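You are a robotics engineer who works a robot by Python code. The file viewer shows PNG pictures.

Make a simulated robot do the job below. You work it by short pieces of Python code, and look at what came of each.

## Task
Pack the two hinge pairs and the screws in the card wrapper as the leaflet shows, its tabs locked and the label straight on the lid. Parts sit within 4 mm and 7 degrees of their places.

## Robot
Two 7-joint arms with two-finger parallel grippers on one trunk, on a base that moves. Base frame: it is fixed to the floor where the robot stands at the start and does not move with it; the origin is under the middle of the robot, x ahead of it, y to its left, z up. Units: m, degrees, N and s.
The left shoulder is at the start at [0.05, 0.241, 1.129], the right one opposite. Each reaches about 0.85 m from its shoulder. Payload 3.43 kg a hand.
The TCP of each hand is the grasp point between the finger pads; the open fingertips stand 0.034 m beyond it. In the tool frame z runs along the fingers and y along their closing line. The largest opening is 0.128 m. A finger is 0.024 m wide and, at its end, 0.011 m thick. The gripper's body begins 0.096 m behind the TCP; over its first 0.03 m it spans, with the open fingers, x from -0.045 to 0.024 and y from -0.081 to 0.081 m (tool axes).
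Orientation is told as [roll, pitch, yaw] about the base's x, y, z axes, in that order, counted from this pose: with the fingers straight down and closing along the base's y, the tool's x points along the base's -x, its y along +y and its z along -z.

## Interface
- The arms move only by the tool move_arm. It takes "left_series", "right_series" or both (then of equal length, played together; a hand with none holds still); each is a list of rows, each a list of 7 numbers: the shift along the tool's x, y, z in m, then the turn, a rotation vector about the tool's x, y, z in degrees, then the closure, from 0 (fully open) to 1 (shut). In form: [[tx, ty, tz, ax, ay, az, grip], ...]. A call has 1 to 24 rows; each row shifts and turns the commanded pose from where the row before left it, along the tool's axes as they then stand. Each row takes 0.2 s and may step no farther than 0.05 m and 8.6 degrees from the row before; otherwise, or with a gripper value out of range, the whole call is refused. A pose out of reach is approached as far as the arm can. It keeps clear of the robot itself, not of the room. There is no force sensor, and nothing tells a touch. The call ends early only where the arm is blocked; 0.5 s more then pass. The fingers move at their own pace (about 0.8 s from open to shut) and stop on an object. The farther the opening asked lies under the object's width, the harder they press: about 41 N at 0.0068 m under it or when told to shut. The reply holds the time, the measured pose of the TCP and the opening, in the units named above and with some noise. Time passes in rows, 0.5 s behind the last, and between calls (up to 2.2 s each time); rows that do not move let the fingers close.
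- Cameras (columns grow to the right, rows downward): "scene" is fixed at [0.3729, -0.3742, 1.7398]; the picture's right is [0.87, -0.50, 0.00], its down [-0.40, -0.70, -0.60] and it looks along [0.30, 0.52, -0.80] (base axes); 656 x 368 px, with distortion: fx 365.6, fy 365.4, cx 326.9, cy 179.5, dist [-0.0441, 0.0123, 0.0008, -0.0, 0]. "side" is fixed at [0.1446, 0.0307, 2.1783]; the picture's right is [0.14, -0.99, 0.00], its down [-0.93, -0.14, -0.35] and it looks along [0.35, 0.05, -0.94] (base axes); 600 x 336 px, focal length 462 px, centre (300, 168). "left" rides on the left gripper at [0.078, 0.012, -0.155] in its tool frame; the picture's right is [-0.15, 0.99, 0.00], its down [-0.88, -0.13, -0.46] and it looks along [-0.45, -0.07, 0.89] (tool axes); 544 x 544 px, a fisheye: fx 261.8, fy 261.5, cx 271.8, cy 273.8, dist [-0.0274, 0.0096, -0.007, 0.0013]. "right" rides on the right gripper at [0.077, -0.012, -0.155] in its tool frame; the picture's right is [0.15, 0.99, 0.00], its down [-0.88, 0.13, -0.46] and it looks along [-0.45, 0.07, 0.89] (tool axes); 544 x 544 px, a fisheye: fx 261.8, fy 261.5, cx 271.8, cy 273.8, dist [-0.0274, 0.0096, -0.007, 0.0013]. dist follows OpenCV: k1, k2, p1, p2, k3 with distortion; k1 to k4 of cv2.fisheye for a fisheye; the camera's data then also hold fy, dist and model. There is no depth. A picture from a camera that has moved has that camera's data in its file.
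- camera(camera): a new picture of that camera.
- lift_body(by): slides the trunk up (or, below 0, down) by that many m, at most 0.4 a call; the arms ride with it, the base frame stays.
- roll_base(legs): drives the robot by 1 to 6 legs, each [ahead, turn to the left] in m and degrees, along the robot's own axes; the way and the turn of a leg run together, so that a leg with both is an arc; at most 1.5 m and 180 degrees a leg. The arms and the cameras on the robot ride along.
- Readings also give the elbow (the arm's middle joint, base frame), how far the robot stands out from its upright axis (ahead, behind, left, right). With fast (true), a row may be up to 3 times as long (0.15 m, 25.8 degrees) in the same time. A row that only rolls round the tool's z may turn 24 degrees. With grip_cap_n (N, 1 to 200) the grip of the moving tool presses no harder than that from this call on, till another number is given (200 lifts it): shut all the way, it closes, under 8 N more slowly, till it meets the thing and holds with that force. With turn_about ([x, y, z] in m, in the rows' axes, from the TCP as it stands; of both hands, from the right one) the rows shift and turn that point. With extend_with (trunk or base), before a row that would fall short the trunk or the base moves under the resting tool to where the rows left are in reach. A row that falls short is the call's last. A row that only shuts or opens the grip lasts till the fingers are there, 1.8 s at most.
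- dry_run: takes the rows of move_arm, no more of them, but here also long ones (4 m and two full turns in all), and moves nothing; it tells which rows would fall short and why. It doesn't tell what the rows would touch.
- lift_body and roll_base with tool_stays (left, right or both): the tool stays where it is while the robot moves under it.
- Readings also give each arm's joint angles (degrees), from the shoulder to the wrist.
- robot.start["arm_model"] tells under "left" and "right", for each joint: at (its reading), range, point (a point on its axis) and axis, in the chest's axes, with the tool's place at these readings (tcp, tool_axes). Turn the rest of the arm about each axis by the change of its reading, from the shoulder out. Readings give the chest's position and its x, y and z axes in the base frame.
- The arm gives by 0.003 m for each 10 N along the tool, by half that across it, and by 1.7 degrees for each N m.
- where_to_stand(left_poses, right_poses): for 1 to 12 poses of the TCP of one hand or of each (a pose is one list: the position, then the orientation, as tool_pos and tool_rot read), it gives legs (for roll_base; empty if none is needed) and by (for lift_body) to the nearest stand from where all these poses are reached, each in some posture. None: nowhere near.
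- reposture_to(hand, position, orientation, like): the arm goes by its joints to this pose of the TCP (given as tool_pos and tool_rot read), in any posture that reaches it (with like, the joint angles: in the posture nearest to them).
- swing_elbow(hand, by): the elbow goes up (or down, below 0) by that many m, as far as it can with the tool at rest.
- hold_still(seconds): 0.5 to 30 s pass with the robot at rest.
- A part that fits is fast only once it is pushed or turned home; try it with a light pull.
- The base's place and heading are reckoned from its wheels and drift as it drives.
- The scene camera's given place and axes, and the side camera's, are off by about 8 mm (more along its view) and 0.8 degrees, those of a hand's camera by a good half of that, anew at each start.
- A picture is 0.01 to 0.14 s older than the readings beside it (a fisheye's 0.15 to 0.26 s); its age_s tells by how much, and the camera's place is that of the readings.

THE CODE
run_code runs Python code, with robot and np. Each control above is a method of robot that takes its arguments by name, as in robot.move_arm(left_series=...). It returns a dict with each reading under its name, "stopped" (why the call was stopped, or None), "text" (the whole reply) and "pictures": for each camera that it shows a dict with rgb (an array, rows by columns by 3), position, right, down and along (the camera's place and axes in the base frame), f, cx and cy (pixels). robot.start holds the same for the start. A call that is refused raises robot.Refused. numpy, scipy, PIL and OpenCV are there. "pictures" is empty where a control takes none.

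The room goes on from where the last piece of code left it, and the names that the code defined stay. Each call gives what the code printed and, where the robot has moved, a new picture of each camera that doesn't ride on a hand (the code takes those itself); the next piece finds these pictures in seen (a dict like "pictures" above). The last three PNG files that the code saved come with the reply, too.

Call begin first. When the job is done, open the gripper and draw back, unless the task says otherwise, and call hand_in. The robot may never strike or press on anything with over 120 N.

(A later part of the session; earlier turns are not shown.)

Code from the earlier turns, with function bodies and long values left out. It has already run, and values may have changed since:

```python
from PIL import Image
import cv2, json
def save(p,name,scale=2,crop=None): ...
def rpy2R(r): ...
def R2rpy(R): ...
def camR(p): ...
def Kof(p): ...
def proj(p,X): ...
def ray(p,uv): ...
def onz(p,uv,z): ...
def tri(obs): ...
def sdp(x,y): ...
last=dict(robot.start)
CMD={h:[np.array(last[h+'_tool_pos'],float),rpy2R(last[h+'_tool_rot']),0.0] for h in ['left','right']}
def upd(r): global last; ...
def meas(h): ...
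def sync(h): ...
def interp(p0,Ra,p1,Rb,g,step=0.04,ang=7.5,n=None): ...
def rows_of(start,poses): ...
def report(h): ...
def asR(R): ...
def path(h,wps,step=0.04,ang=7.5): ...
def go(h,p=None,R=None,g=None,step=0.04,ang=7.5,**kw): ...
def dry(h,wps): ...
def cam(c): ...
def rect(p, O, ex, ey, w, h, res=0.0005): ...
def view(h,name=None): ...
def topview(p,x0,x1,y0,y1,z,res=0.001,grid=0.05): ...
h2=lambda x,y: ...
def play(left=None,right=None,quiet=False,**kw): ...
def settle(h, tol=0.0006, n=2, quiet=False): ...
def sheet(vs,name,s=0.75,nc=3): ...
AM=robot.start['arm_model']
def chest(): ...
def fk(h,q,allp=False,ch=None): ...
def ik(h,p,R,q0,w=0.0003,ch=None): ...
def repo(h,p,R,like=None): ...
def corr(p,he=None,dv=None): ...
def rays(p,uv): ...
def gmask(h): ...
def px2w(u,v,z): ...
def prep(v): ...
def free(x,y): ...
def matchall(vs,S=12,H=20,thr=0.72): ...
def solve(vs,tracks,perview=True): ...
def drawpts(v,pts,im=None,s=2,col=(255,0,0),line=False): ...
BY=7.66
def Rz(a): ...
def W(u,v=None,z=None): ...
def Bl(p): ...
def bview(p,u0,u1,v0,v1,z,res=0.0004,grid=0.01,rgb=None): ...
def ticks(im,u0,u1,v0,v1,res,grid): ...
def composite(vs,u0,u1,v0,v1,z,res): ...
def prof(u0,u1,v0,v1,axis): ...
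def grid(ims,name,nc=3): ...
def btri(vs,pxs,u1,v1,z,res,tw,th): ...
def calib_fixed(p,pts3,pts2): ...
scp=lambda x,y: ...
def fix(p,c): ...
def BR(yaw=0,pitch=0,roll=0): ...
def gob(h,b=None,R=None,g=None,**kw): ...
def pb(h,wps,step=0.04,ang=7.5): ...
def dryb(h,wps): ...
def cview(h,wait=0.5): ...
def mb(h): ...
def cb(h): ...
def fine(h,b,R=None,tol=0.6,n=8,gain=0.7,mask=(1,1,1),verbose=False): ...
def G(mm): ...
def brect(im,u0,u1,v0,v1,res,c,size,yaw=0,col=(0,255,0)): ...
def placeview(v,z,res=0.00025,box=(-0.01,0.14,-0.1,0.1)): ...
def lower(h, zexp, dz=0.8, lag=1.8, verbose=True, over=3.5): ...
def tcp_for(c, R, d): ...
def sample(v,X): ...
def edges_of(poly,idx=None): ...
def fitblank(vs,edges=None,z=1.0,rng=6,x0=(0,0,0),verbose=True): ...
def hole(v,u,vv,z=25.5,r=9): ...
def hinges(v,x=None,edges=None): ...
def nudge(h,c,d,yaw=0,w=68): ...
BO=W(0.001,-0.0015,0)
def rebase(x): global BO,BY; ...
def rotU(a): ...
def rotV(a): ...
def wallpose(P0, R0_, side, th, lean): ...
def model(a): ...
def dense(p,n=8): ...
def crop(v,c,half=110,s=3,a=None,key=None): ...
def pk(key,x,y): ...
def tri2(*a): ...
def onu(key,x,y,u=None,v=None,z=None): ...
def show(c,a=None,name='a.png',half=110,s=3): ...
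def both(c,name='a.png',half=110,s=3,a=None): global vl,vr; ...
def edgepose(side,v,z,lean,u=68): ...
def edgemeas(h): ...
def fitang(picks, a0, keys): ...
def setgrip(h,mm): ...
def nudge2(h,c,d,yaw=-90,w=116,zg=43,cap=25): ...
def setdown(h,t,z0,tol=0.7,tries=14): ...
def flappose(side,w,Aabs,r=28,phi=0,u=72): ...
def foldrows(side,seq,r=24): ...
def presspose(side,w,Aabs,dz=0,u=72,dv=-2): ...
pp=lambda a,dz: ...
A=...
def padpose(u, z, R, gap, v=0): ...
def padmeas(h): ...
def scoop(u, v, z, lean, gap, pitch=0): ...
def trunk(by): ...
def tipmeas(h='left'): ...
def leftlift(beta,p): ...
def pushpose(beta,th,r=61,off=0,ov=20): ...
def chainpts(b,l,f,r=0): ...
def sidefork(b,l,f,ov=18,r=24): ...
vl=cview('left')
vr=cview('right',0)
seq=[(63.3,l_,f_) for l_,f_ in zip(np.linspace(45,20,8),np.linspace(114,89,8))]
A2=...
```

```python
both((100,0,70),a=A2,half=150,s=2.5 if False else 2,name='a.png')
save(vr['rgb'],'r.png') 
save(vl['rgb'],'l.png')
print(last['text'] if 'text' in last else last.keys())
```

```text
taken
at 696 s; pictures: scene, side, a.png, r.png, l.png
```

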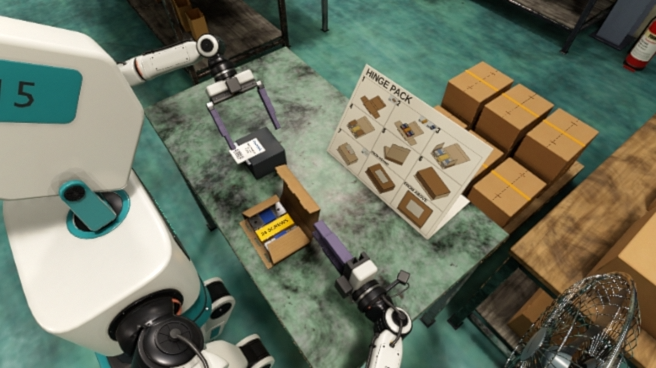

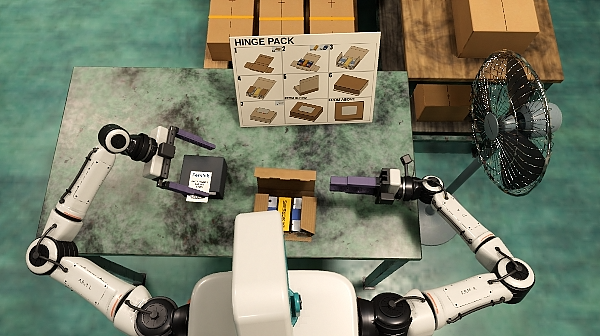

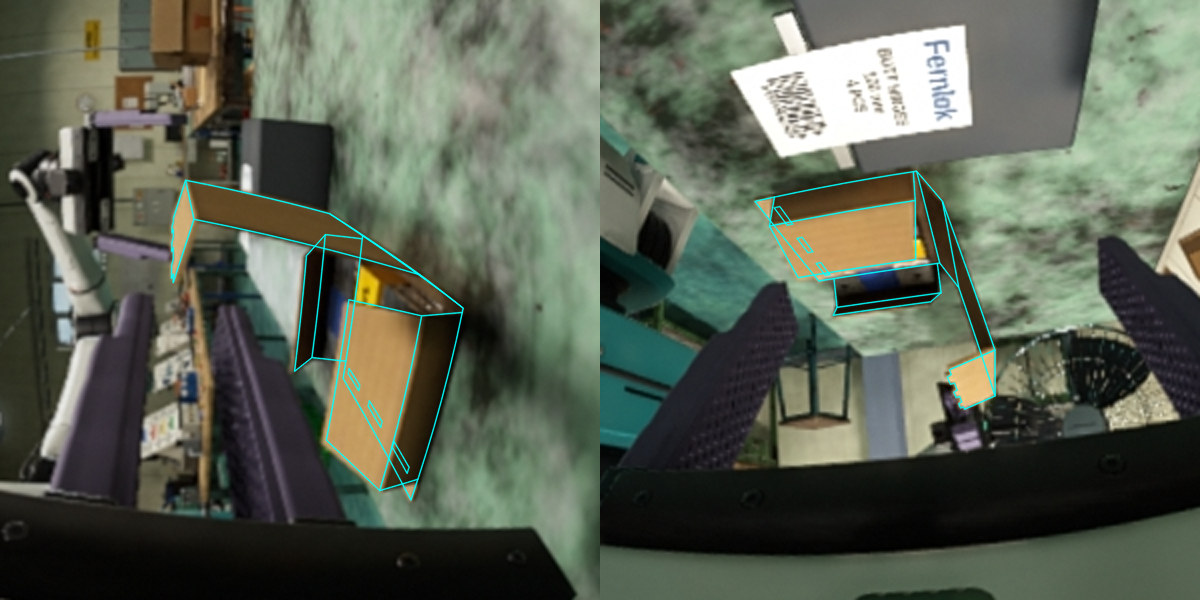

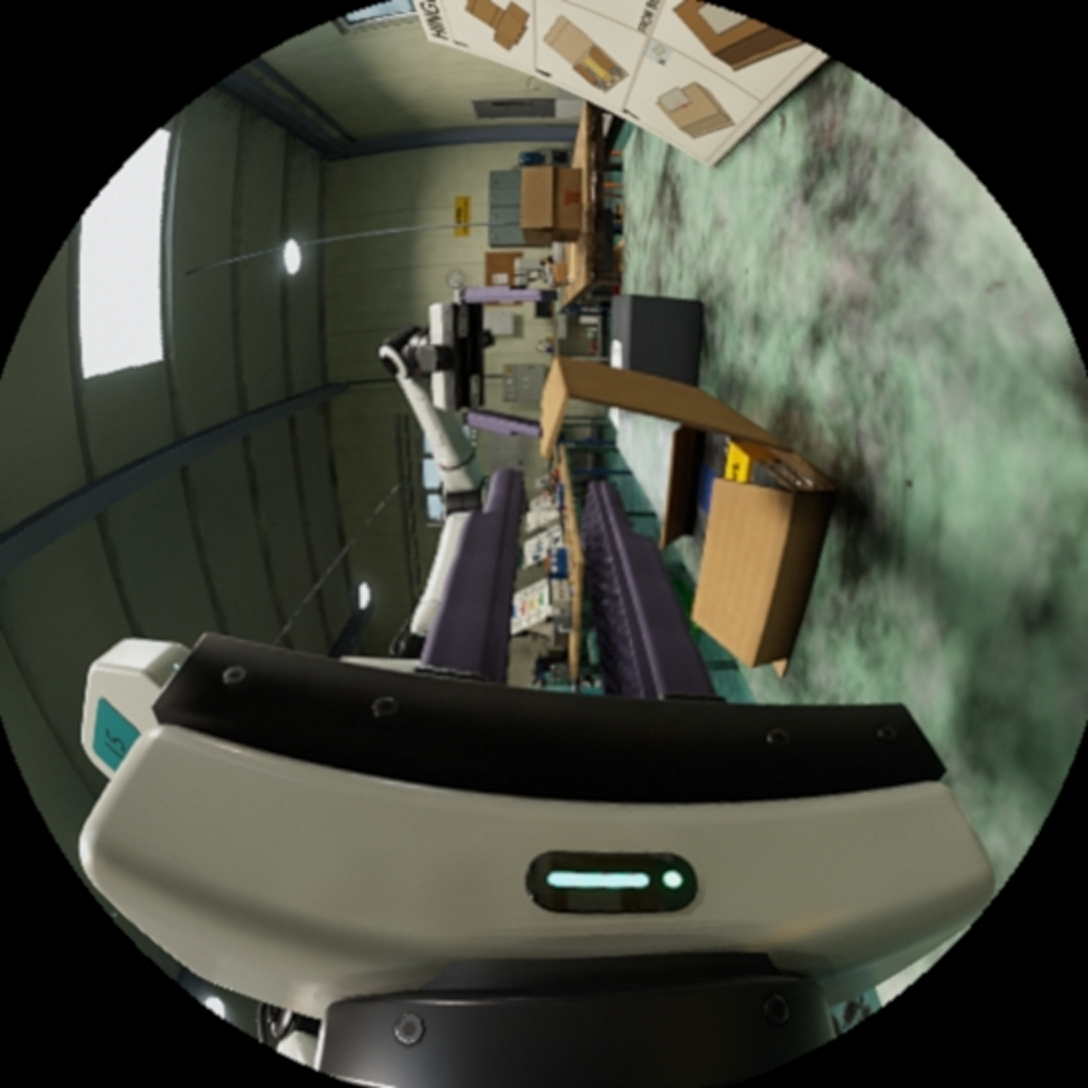

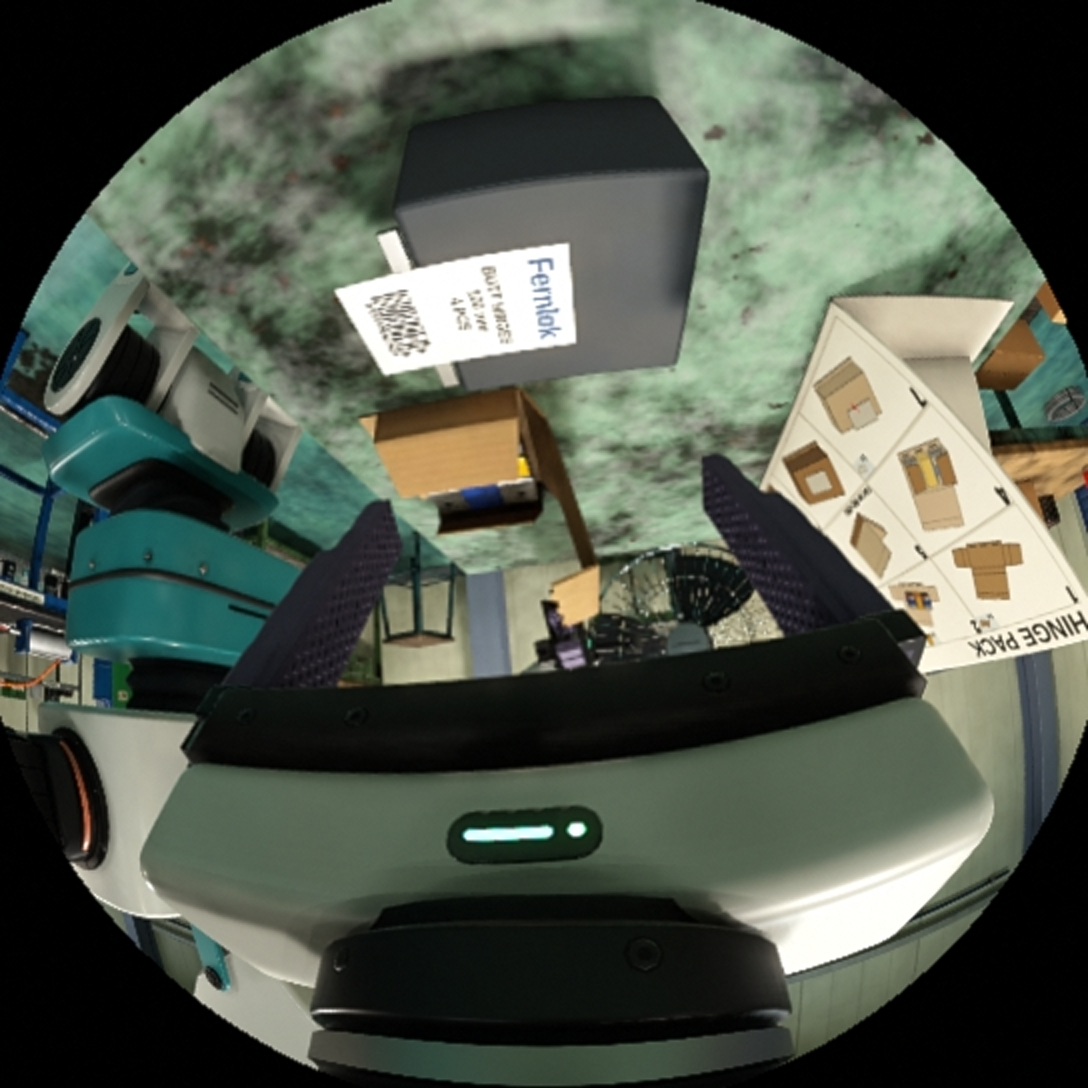

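```python
print({k:(np.round(v,3).tolist() if not isinstance(v,(str,dict,type(None))) else '') for k,v in last.items() if k not in('pictures','text')})
RA=BR(-90,-25)
RB=rotV(-10)@BR(90,-35)
print(np.round(Rz(BY).T@RA,2));print(np.round(Rz(BY).T@RB,2));print(np.round(Rz(BY).T@CMD['right'][1],2))
dryb('right',[((80,-200,190),),((60,-180,170),RB),((-5,-15,90),),((-5,-15,36),)])
dryb('left',[((200,150,190),RA),((200,3,165),),((120,3,165),),((40,3,72),)])
```

```text
{'stopped': '', 'clock': 695.7, 'left_tool_pos': [0.535, 0.361, 1.022], 'left_tool_rot': [0.1, -45.3, -85.3], 'left_finger_gap': 0.128, 'left_joint angles': [74.6, 63.6, -63.8, 96.2, 124.6, -81.4, -62.3], 'left_elbow': [0.239, 0.613, 1.121], 'right_tool_pos': [0.551, -0.026, 1.0], 'right_tool_rot': [-90.0, -7.8, -175.4], 'right_finger_gap': 0.024, 'right_joint angles': [57.3, 74.7, -80.4, 103.9, -0.9, 57.0, -15.2], 'right_elbow': [0.342, -0.43, 1.106], 'trunk travel left (down, up)': [-0.322, 0.079], 'robot x, y, heading': [0.121, 0.078, 9.2], 'stands out': [0.538, 0.28, 0.578, 0.597], 'chest position': [0.124, 0.079, 1.156], 'chest axes': [[0.988, 0.158, 0.0], [-0.158, 0.988, 0.0], [0.0, 0.0, 1.0]], 'arm_model': '', "right joints allow a turn about the tool's z of": [210.0, -210.0], 'taken': '', 'right hand out of reach, approached as far as the arm can': '', "left joints allow a turn about the tool's z of": [110.0, -240.0], 'left hand out of reach, approached as far as the arm can': '', 'stopped in row 13 (left hand)': ''}
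[[-0.    1.    0.  ]
 [ 0.91  0.   -0.42]
 [-0.42  0.   -0.91]]
[[ 0.1  -0.98  0.14]
 [-0.82 -0.    0.57]
 [-0.56 -0.17 -0.81]]
[[ 0.99 -0.13 -0.  ]
 [ 0.    0.    1.  ]
 [-0.13 -0.99  0.  ]]
right hand would fall short: row 3, 4 (row 3: joint 4 at its end (1 is at the shoulder); short by 0.131 m and 0.0 degrees; the last pose is in reach with the trunk moved by 0.05 m; with extend_with the robot looks for a place from which the rows are in reach)
every row is in reach
at 696 s; pictures: scene, side
```

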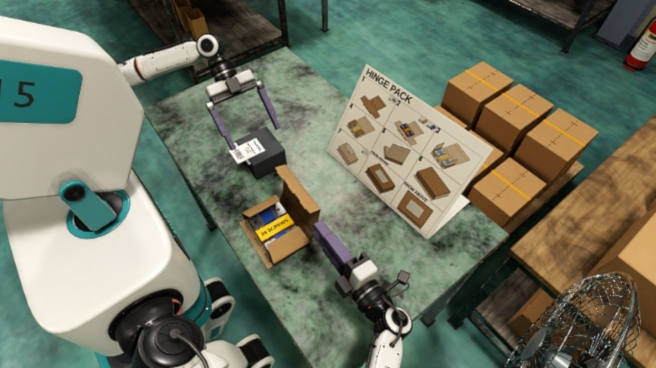

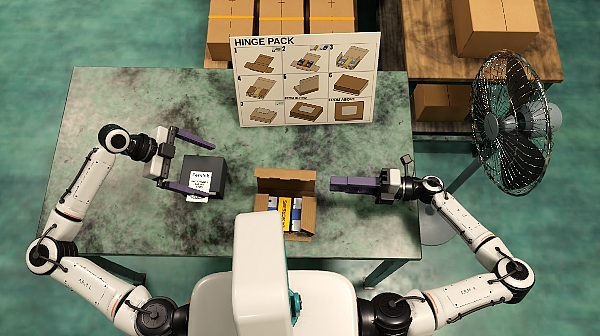

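```python
print(AM['right']['range'])
c,C=chest()
for dz in(0,0.05):
  for pitch,lean in((-35,10),(-35,0),(-45,10),(-45,5),(-55,10)):
    R=rotV(-lean)@BR(90,pitch)
    for b in((-5,-15,36),(-15,-15,90)):
        q,e,er=ik('right',W(np.array(b)/1000),R,[40,60,-70,120,0,30,110],ch=(c+[0,0,dz],C))
        p_,R_,pts=fk('right',q,True,ch=(c+[0,0,dz],C))
        print(dz,pitch,lean,b,np.round(q),round(e*1000,1),round(er,1),'wrist',np.round(Bl(pts[5])*1000),'elbow',np.round(Bl(pts[3])*1000))
```

```text
[[-66.0, 170.0], [-23.0, 147.0], [-147.0, 147.0], [2.0, 144.0], [-164.0, 164.0], [-115.0, 115.0], [-172.0, 172.0]]
0 -35 10 (-5, -15, 36) [  30.   35.  -52.  143. -130.   85.  171.] 6.1 1.6 wrist [ -27. -147.  226.] elbow [ -63. -409.   83.]
0 -35 10 (-15, -15, 90) [  30.   19.  -39.  143. -123.  108.  171.] 15.3 4.7 wrist [ -18. -137.  285.] elbow [ -46. -330.   56.]
0 -35 0 (-5, -15, 36) [  27.   33.  -46.  140. -121.   89.  171.] 0.1 0.0 wrist [  -5. -151.  229.] elbow [ -69. -399.   73.]
0 -35 0 (-15, -15, 90) [ 141.   18. -146.  143.   14.   -3.   96.] 1.8 0.6 wrist [ -11. -149.  284.] elbow [ -12. -325.  527.]
0 -45 10 (-5, -15, 36) [  35.   51.  -62.  143. -126.   58.  170.] 5.0 1.3 wrist [ -24. -181.  198.] elbow [ -71. -472.  138.]
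0 -45 10 (-15, -15, 90) [  45.   47.  -57.  143. -111.   66.  171.] 18.0 5.5 wrist [  -5. -176.  253.] elbow [ -36. -458.  154.]
0 -45 5 (-5, -15, 36) [  35.   50.  -60.  143. -122.   60.  171.] 0.0 0.0 wrist [ -19. -182.  202.] elbow [ -70. -471.  137.]
0 -45 5 (-15, -15, 90) [  37.   43.  -48.  143. -109.   73.  171.] 11.7 3.7 wrist [  -4. -178.  255.] elbow [ -49. -445.  124.]
0 -55 10 (-5, -15, 36) [  21.   55.  -54.  142. -122.   45.  157.] 0.0 0.0 wrist [ -28. -208.  169.] elbow [-118. -493.  132.]
0 -55 10 (-15, -15, 90) [  46.   60.  -67.  143. -108.   40.  161.] 14.3 4.4 wrist [  -8. -209.  215.] elbow [ -68. -502.  190.]
0.05 -35 10 (-5, -15, 36) [  27.   41.  -62.  141. -139.   73.  171.] 0.0 0.0 wrist [ -38. -150.  226.] elbow [ -81. -436.  141.]
0.05 -35 10 (-15, -15, 90) [  29.   33.  -51.  143. -129.   88.  171.] 11.2 3.0 wrist [ -28. -143.  280.] elbow [ -62. -400.  128.]
0.05 -35 0 (-5, -15, 36) [  32.   41.  -60.  136. -124.   73.  171.] 0.1 0.0 wrist [  -5. -150.  229.] elbow [ -65. -435.  151.]
0.05 -35 0 (-15, -15, 90) [  24.   30.  -43.  142. -122.   93.  171.] 0.1 0.0 wrist [ -15. -151.  283.] elbow [ -78. -388.  111.]
0.05 -45 10 (-5, -15, 36) [  21.   49.  -58.  139. -134.   56.  162.] 0.0 0.0 wrist [ -34. -182.  200.] elbow [-113. -468.  155.]
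0.05 -45 10 (-15, -15, 90) [  38.   51.  -65.  143. -124.   56.  171.] 10.4 2.8 wrist [ -24. -181.  249.] elbow [ -63. -474.  197.]
0.05 -45 5 (-5, -15, 36) [  27.   50.  -62.  137. -127.   54.  165.] 0.0 0.0 wrist [ -19. -182.  202.] elbow [ -94. -471.  169.]
0.05 -45 5 (-15, -15, 90) [  35.   50.  -61.  143. -121.   60.  171.] 4.2 1.2 wrist [ -21. -181.  254.] elbow [ -69. -470.  187.]
0.05 -55 10 (-5, -15, 36) [  14.   53.  -55.  135. -124.   40.  148.] 0.0 0.0 wrist [ -28. -208.  169.] elbow [-140. -488.  164.]
0.05 -55 10 (-15, -15, 90) [  21.   56.  -55.  143. -122.   44.  158.] 2.9 0.8 wrist [ -33. -209.  221.] elbow [-118. -495.  184.]
at 696 s; pictures: none, as the robot has not moved
```

```python
gob('right',(120,-200,150))
trunk(0.055)
RB=rotV(-8)@BR(90,-50)
print(cb('right'),mb('right'),cb('left'),mb('left'))
dryb('right',[((60,-190,130),RB),((-8,-120,70),),((-8,-15,60),),((-8,-15,32),),((5,-15,40),)])
```

```text
right pos [ 0.5405 -0.0716  1.002 ] rot [ -90.    -7.8 -175.5] gap 0.0243 err mm [-1.4 -1.4  1.2] deg [-0.   0.1 -0.1] J [55.4, 80.5, -79.9, 102.7, 0.2, 63.8, -16.9]
trunk None 0.04740000000000011
[ 120. -200.  205.] [ 118.5842 -199.7709  203.9079] [150. 230. 225.] [147.3197 229.704  226.7079]
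every row is in reach
at 698 s; pictures: scene, side
```

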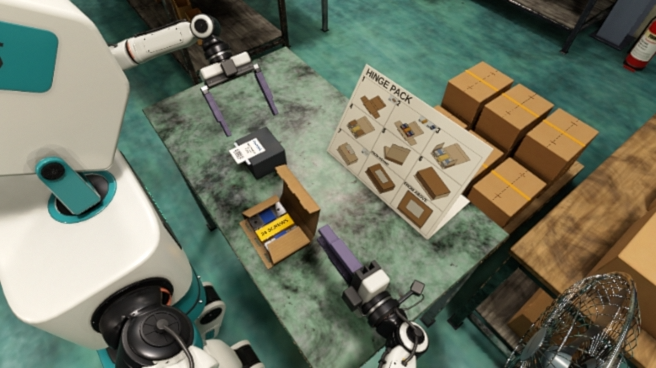

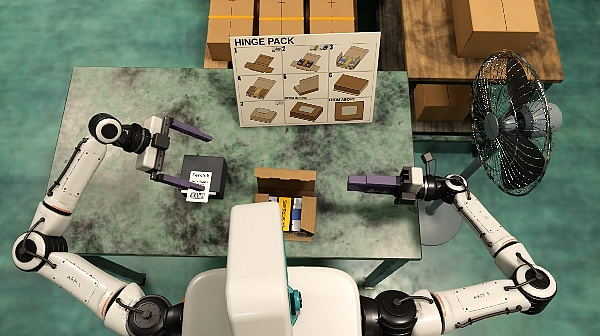

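```python
ok=play(right=pb('right',[((60,-190,140),RB,1.0),((-12,-130,75),)]))
repo('left',W(0.2,0.15,0.2),RA)
setgrip('left',0)
print(mb('right'),mb('left'))
both((60,0,40),a=A2,half=150,s=2)
save(vr['rgb'],'r.png')
```

```text
right pos [ 0.4025 -0.0092  0.9254] rot [-12.4 -49.6 103.8] gap 0.0001 err mm [-2.3  1.7 -0.4] deg [ 0.3  0.  -0.2] J [42.1, 86.9, -78.1, 143.4, -89.4, 25.5, 129.2]
left pos [0.5938 0.2849 1.0506] rot [  0.1 -25.1 -85.6] gap 0.1278 err mm [-0.1 -0.1 -0.2] deg [-0.1 -0.1 -0.1] J [86.0, 41.4, -73.2, 90.0, 105.0, -86.4, -45.1]
[ -13.519  -129.1447   74.1079] [199.947  149.9676 199.7079]
at 706 s; pictures: scene, side, a.png, r.png
```

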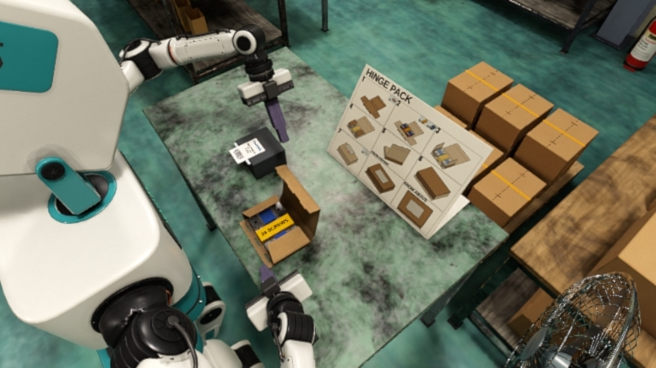

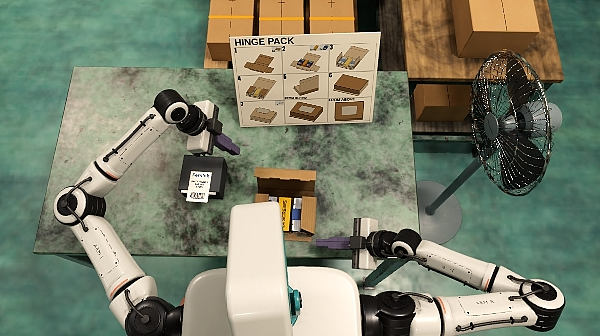

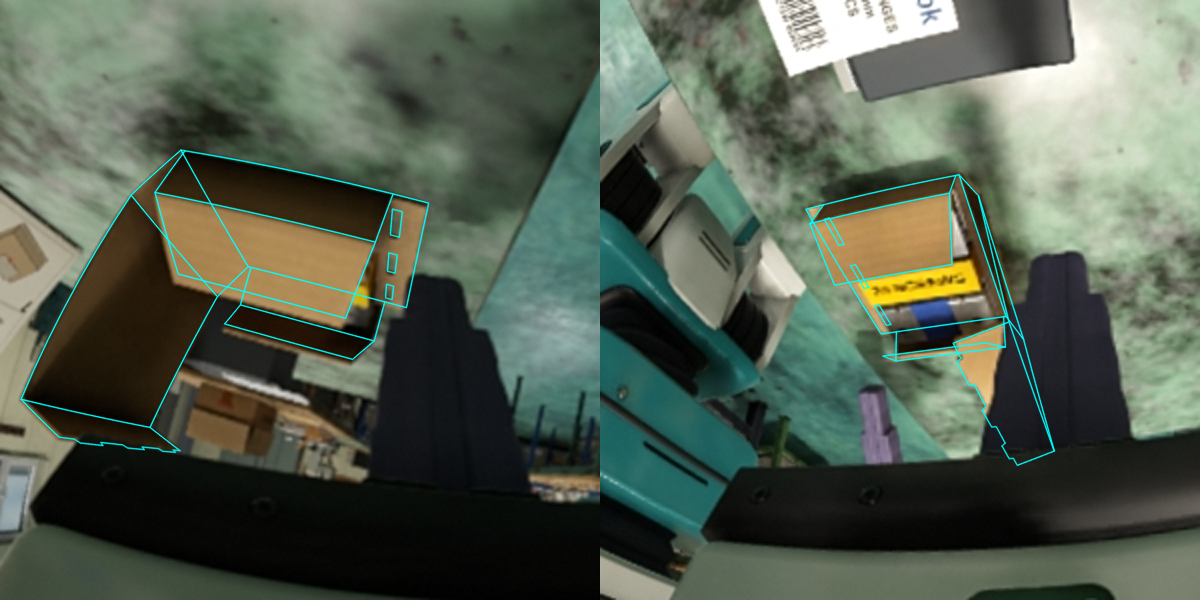

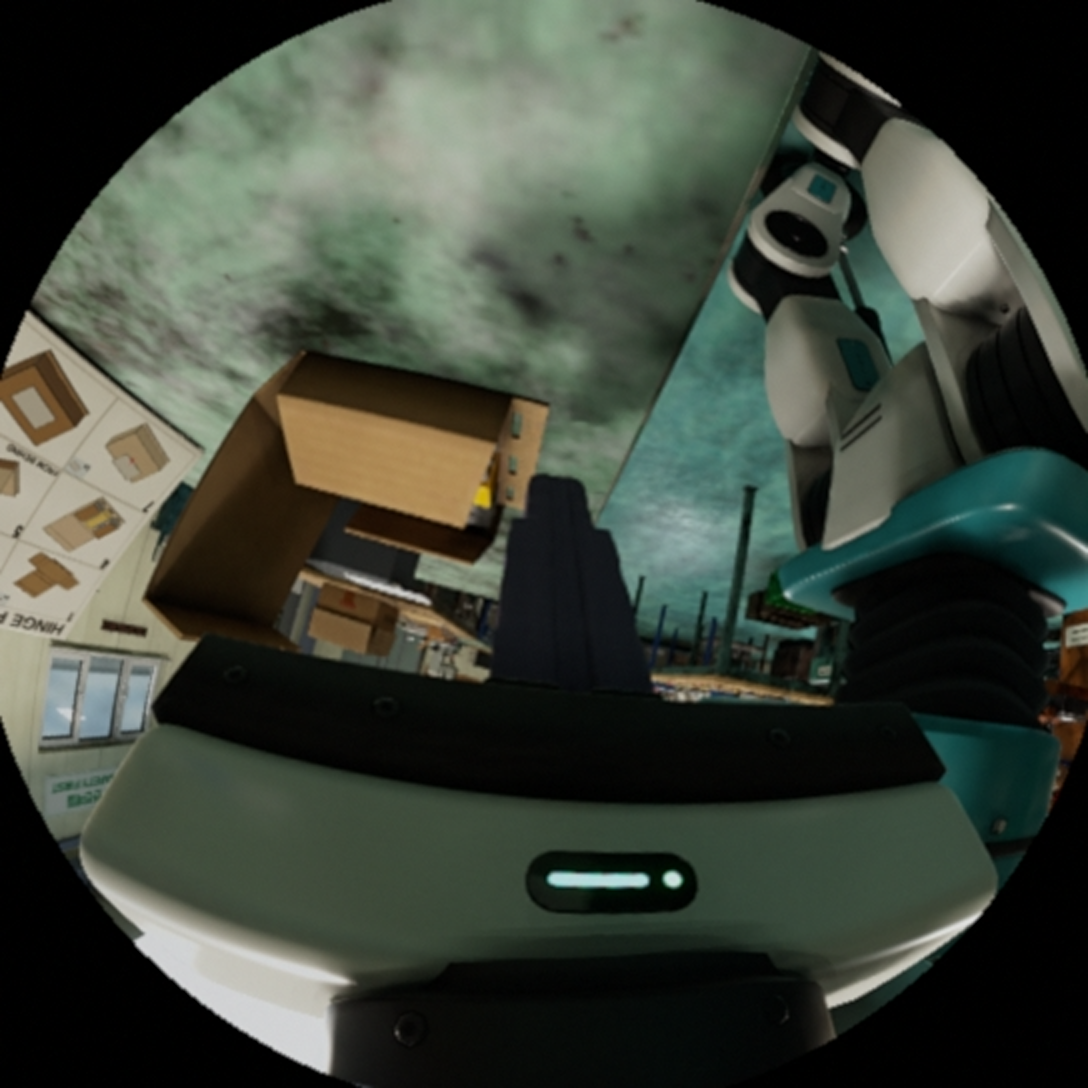

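```python
tp,tR=vr['tp'],vr['tR']
im=rect(vr,tp+tR@np.array([0.012,-0.04,0.045]),tR[:,1],-tR[:,2],0.08,0.11,0.000125).copy()
im=np.clip((im/255.)**0.6*255,0,255).astype(np.uint8)
for y in range(-40,41,10):
    X=int((y+40)*8);cv2.line(im,(X,0),(X,12),(255,255,0),1);cv2.putText(im,str(y),(X-8,26),0,0.4,(255,255,0),1)
for z in range(40,-66,-10):
    Y=int((45-z)*8);cv2.line(im,(0,Y),(640,Y),(90,90,0),1);cv2.putText(im,str(z),(4,Y-2),0,0.4,(255,255,0),1)
Image.fromarray(im).save('a.png')
```

```text
at 706 s; pictures: a.png
```

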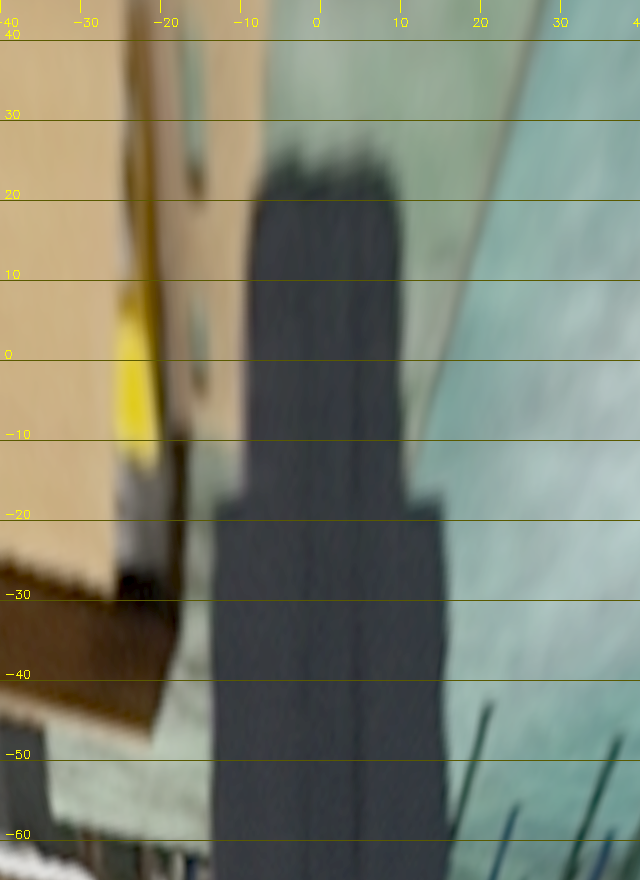

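```python
play(right=pb('right',[((-6,-60,62),),((2,-17,48),),((2,-17,39),)],step=0.02))
fine('right',(2,-17,37),tol=0.8,n=4)
r_=lower('right',31,dz=0.8,lag=2.0,over=5)
print(r_)
both((30,0,20),a=A2,half=100,s=3)
```

```text
right pos [0.4101 0.1029 0.8881] rot [-12.3 -49.5 103.9] gap 0.0001 err mm [ 0.3  0.1 -1.7] deg [ 0.2  0.1 -0.1] J [36.0, 56.5, -74.4, 136.1, -128.1, 38.4, 165.0]
right at [  2.4 -17.   37.3] cmd [  2. -17.  39.] rot err [-0.2 -0.1  0.1] iters 0
[  2.  -17.   38.2] [  2.1 -17.9  38.3]
[  2.  -17.   37.4] [  2.3 -17.4  36.7]
[  2.  -17.   36.6] [  0.9 -16.8  35.6]
[  2.  -17.   35.8] [  1.6 -18.8  34.9]
[  2. -17.  35.] [  1.6 -18.8  34.8]
[  2.  -17.   34.2] [  1.3 -17.   34.6]
[  2.  -17.   33.4] [  1.2 -17.   34.6]
[  2.  -17.   32.6] [ -0.5 -15.7  33.8]
[  2.  -17.   31.8] [ -0.4 -15.5  33.6]
[  2. -17.  31.] [  0.5 -17.3  32.6]
[  2.  -17.   30.2] [  0.6 -16.8  32.5]
[  2.  -17.   29.4] [  1.6 -17.1  31.6]
True
at 714 s; pictures: scene, side, a.png
```

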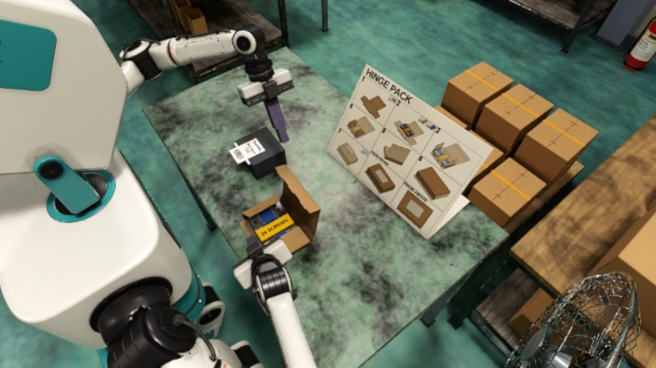

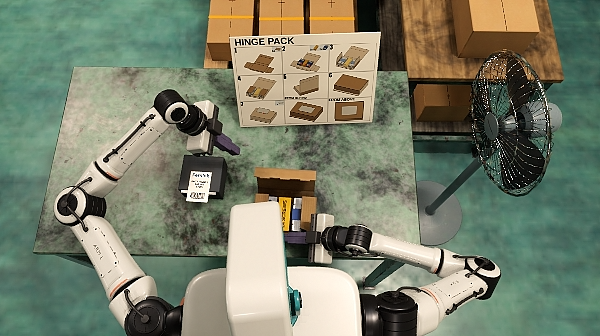

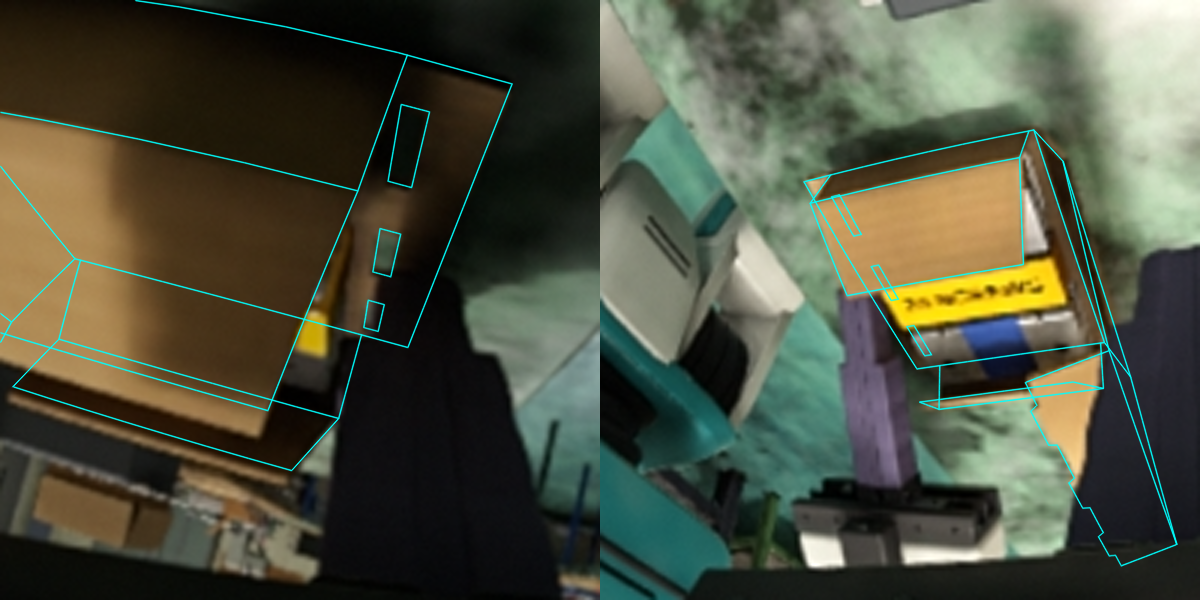

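```python
gob('right',(2,-17,28.4))
def lidpt(b,th,r=100):
    b_,t_=np.radians(b),np.radians(th)
    return np.array([129.5+34*np.cos(b_)+r*np.cos(t_)+1.2*np.sin(t_),1+34*np.sin(b_)+r*np.sin(t_)-1.2*np.cos(t_)])
def Apose(b,th,r=100,v=3.5):
    c=lidpt(b,th,r);return (c[0]+10.5,v,c[1]+34.5)
for s in((61.5,79),(66,90),(70,100),(72,112),(72,125),(74,140),(80,155),(86,168),(89,176),(90,180)): print(s,np.round(Apose(*s),1))
play(left=pb('left',[((200,40,175),),((195,3.5,165),)],step=0.025))
play(left=pb('left',[((175,3.5,165),),(Apose(66,90),),(Apose(70,100),),(Apose(72,112),)],step=0.008))
A3={**A2,'b':72,'l':40}
both((90,0,60),a=A3,half=150,s=2)
print(mb('left'),mb('right'))
```

```text
right pos [0.4097 0.1028 0.8823] rot [-13.  -50.1 104.4] gap 0.0001 err mm [-0.1 -0.   3.1] deg [ 0.8 -0.2 -0.1] J [29.9, 55.4, -69.4, 135.2, -127.7, 39.1, 161.2]
(61.5, 79) [176.5   3.5 163.3]
(66, 90) [155.    3.5 166.6]
(70, 100) [135.4   3.5 166.1]
(72, 112) [114.2   3.5 161. ]
(72, 125) [ 94.1   3.5 150.4]
(74, 140) [ 73.5   3.5 133.4]
(80, 155) [ 55.8   3.5 112.3]
(86, 168) [44.8  3.5 91.4]
(89, 176) [40.9  3.5 77.7]
(90, 180) [40.   3.5 70.7]
left pos [0.5987 0.1403 1.0166] rot [  0.  -25.1 -85.5] gap 0.0001 err mm [-1.8  1.7  0.8] deg [-0.1 -0.  -0.1] J [84.3, 22.8, -77.4, 88.3, 96.9, -78.4, -30.4]
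left pos [0.52   0.1318 1.0119] rot [  0.1 -25.2 -85.5] gap 0.0001 err mm [ 0.1 -0.4  0.1] deg [-0.2 -0.1 -0. ] J [82.4, 29.1, -77.3, 108.4, 93.5, -76.4, -16.6]
[113.802    3.1516 161.2079] [  1.6373 -17.095   31.5079]
at 719 s; pictures: scene, side, a.png
```

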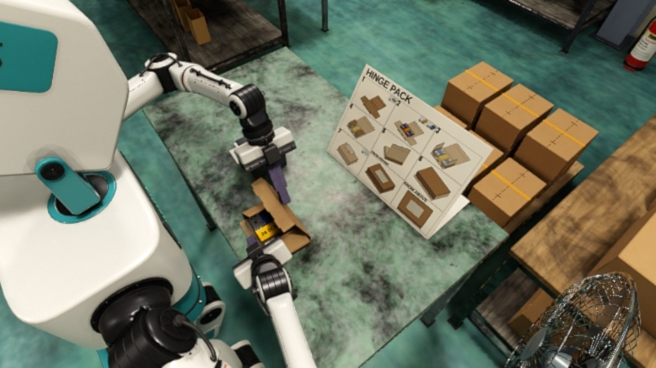

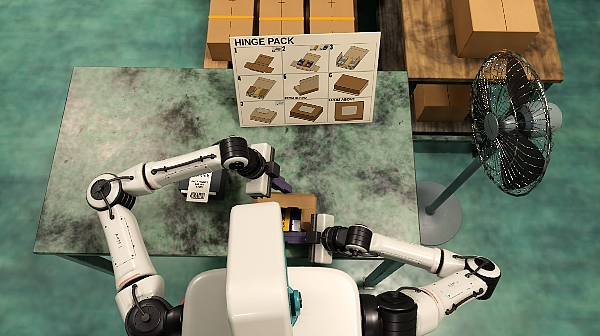

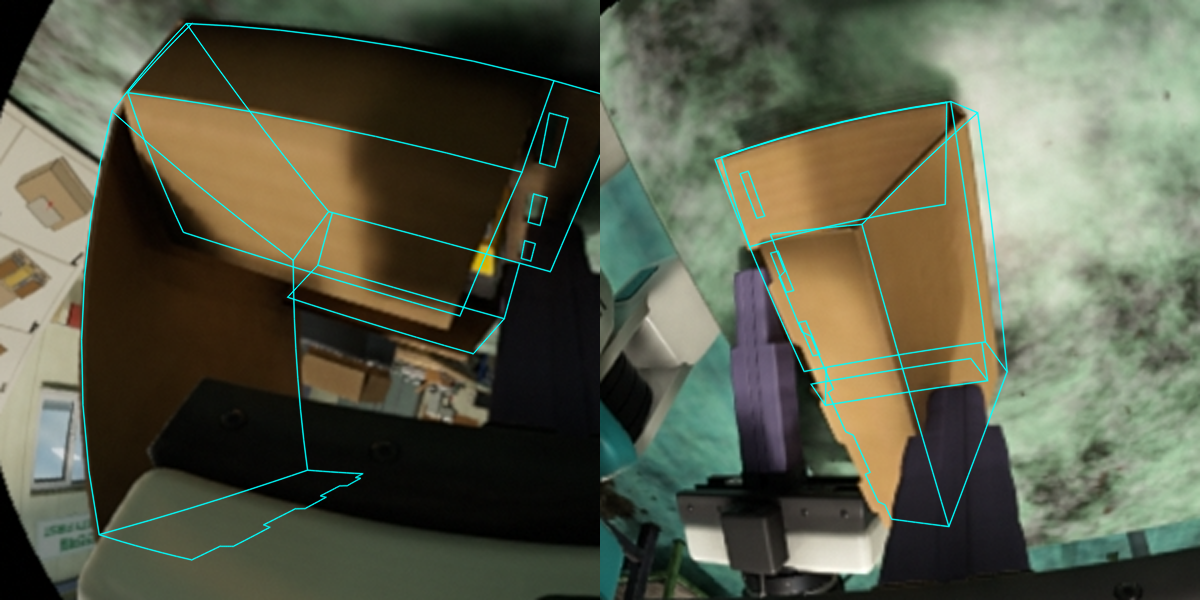

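```python
play(right=pb('right',[((2,-17,34),),((2,-20,40),),((2,-56,40),),((2,-56,35),),((2,-56,31),),((2,-56,28.5),)],step=0.012))
play(left=pb('left',[(Apose(72,125),),(Apose(74,140),)],step=0.006))
A3={**A2,'b':74,'l':66}
both((70,0,50),a=A3,half=150,s=2)
print(mb('left'),mb('right'))
```

```text
right pos [0.4129 0.0643 0.8838] rot [-13.1 -50.  104.3] gap 0.0001 err mm [0.  0.4 4.5] deg [ 0.8 -0.3 -0.3] J [29.2, 64.7, -68.5, 136.7, -118.7, 33.5, 152.7]
left pos [0.4789 0.1282 0.9855] rot [  0.2 -25.2 -85.6] gap 0.0001 err mm [-0.5 -0.7  1.3] deg [-0.2 -0.2 -0.1] J [79.9, 31.7, -80.5, 117.7, 88.4, -72.8, -10.0]
[ 72.9446   2.7988 134.9079] [  2.173  -55.6597  32.9079]
at 724 s; pictures: scene, side, a.png
```

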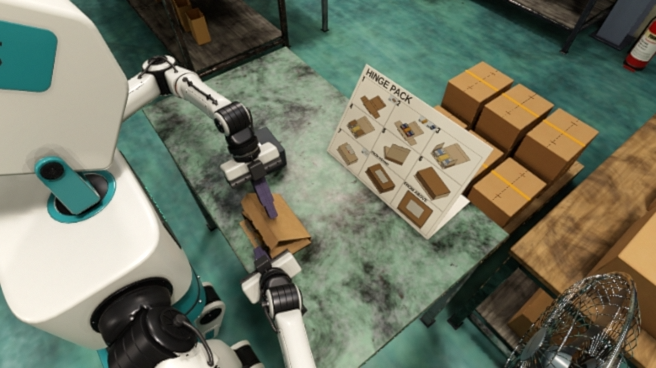

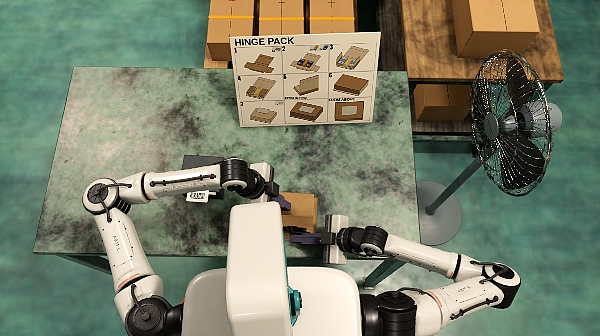

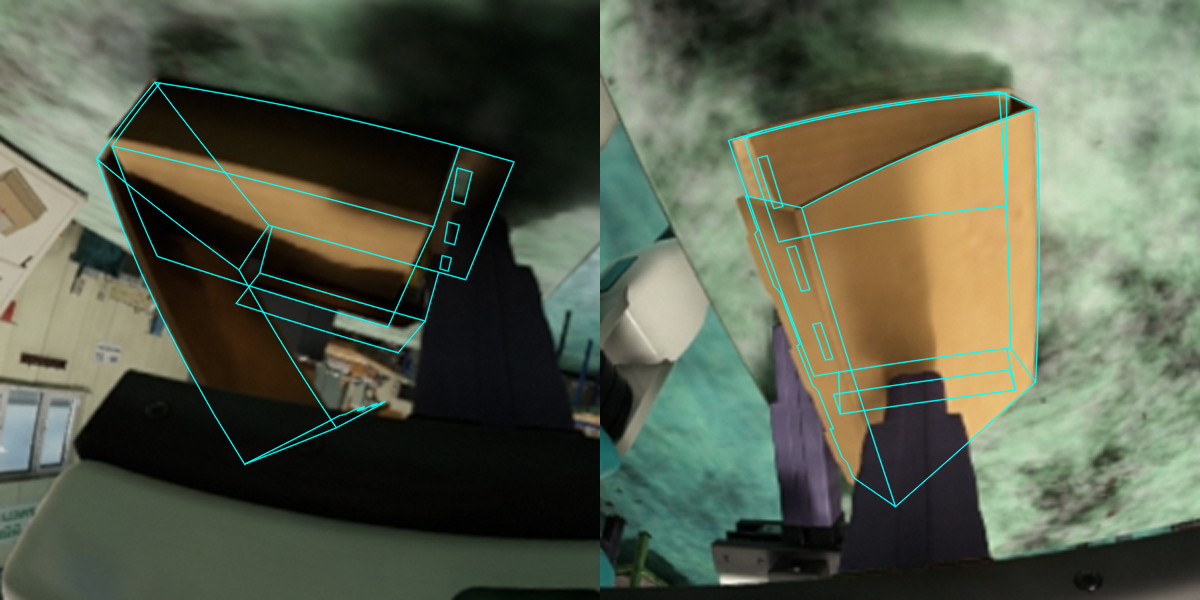

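```python
def gam(im,g=0.6): return np.clip((im/255.)**g*255,0,255).astype(np.uint8)
grid([crop(vl,(40,83,60),50,6,None,'l1'),crop(vl,(125,83,25),50,6,None,'l2')],'a.png',2)
grid([gam(crop(vr,(70,-70,35),150,4,None,'r1'))],'b.png',1)
```

```text
at 724 s; pictures: a.png, b.png
```

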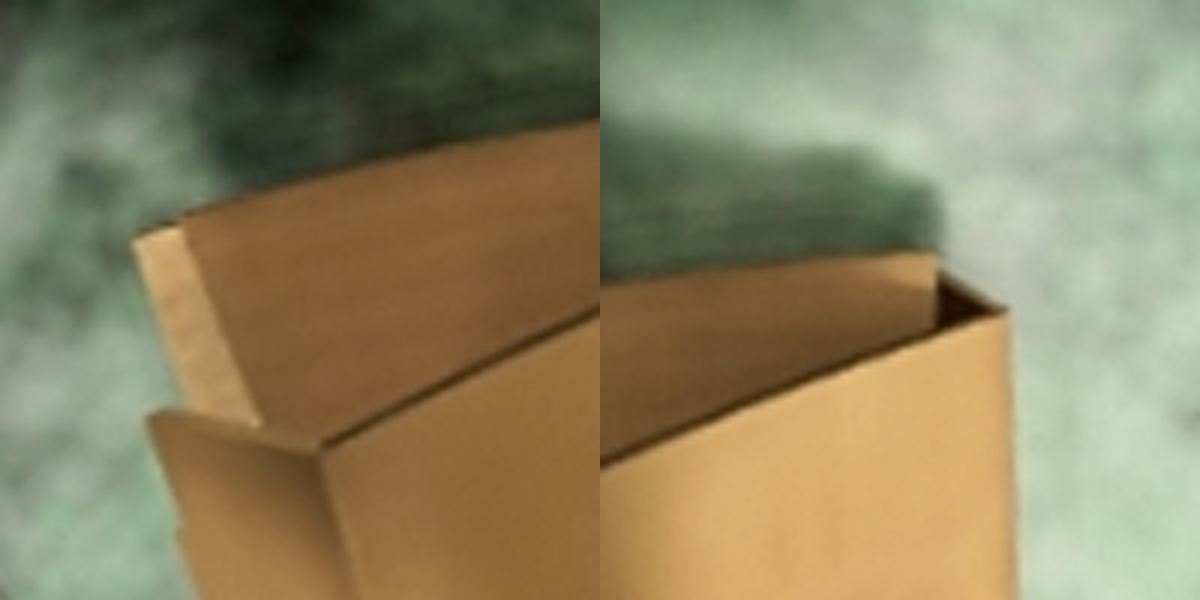

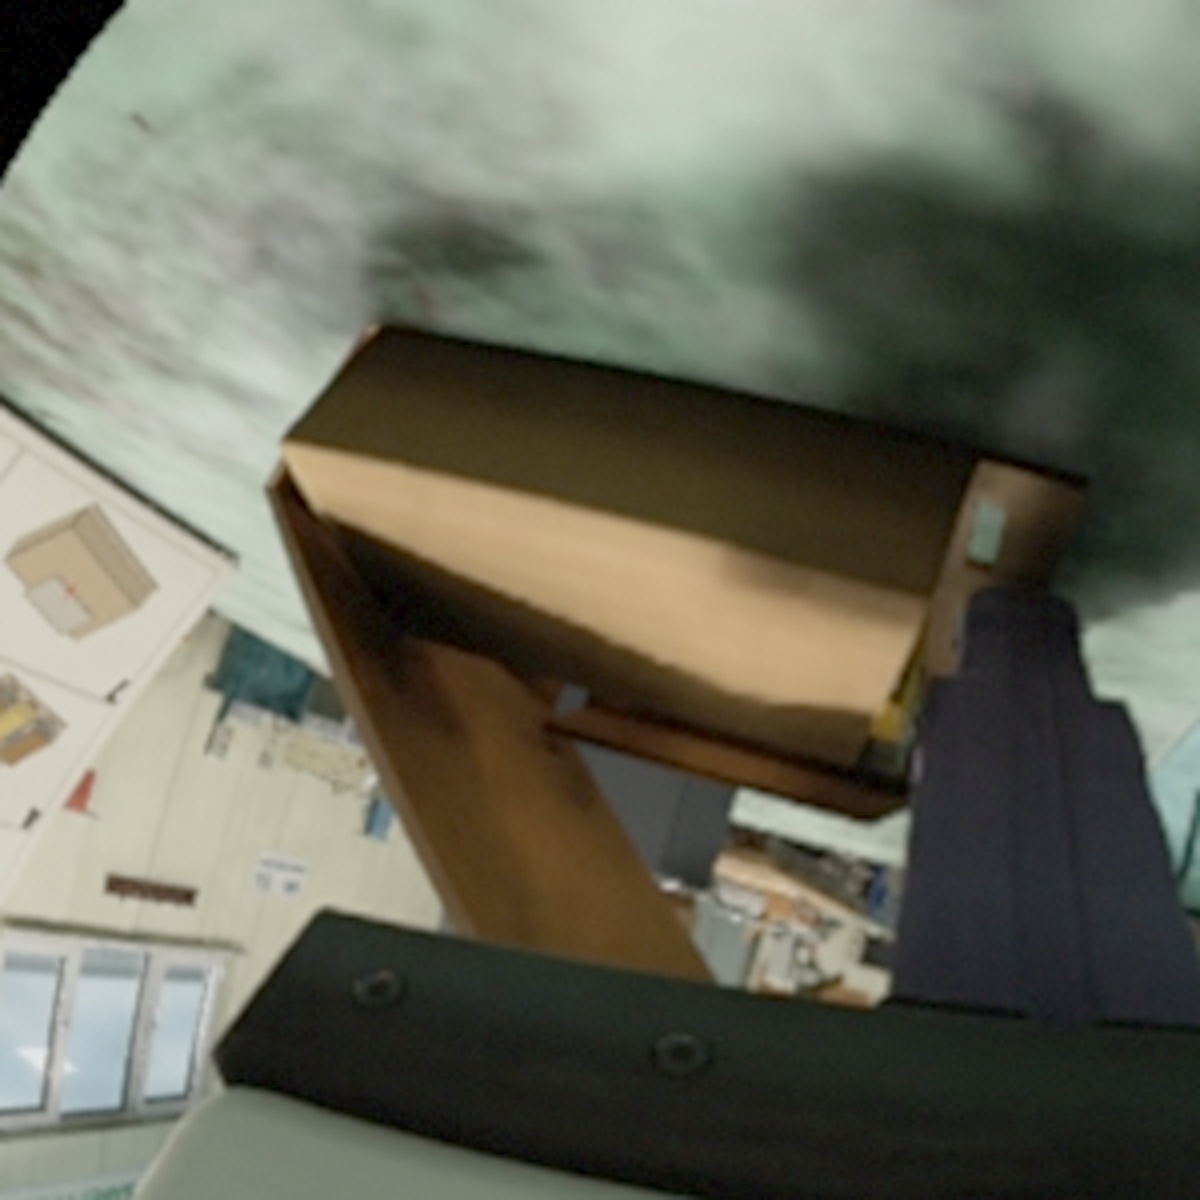

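```python
A3=fitang([('l2',405,312,(8,18)),('l1',322,447,(8,17)),('l1',150,417,(8,16)),('l1',183,217,(4,1)),('l2',337,253,(4,4)),('r1',273,487,(8,1)),('r1',287,442,(6,4)),('r1',925,597,(6,1))],A3,['b','l','f','wL','wR'])
play(right=pb('right',[((2,-56,34),),((0,-57,42),),((-20,-62,45),)],step=0.012))
play(left=pb('left',[(Apose(80,155),),(Apose(86,168),)],step=0.005))
A4={**A3,'b':86,'l':82}
both((50,0,30),a=A4,half=150,s=2)
grid([gam(crop(vr,(50,-70,25),150,4,None,'r1'))],'b.png',1)
print(mb('left'),mb('right'))
```

```text
{'b': np.float64(77.9), 'l': np.float64(61.9), 'f': np.float64(83.2), 'wL': np.float64(74.0), 'wR': np.float64(66.5)} res [-0.6  0.  -0.2  0.7 -0.  -0.  -3.1  0.7 -2.3  0.3 -2.3  0.8 -1.7 -0.2  2.4  1.2]
right pos [0.3899 0.0537 0.8952] rot [-12.5 -49.5 103.7] gap 0.0001 err mm [-1.5 -2.5 -0.6] deg [ 0.2 -0.1 -0.4] J [26.3, 68.3, -67.2, 142.0, -122.7, 33.9, 156.7]
left pos [0.4506 0.1273 0.9427] rot [  0.1 -25.2 -85.5] gap 0.0001 err mm [-0.2  0.6  0.5] deg [-0.2 -0.1 -0. ] J [74.9, 33.4, -84.4, 122.9, 80.7, -69.4, -6.5]
[44.5709  4.2592 92.0079] [-21.4814 -64.2061  44.3079]
at 728 s; pictures: scene, side, a.png, b.png
```

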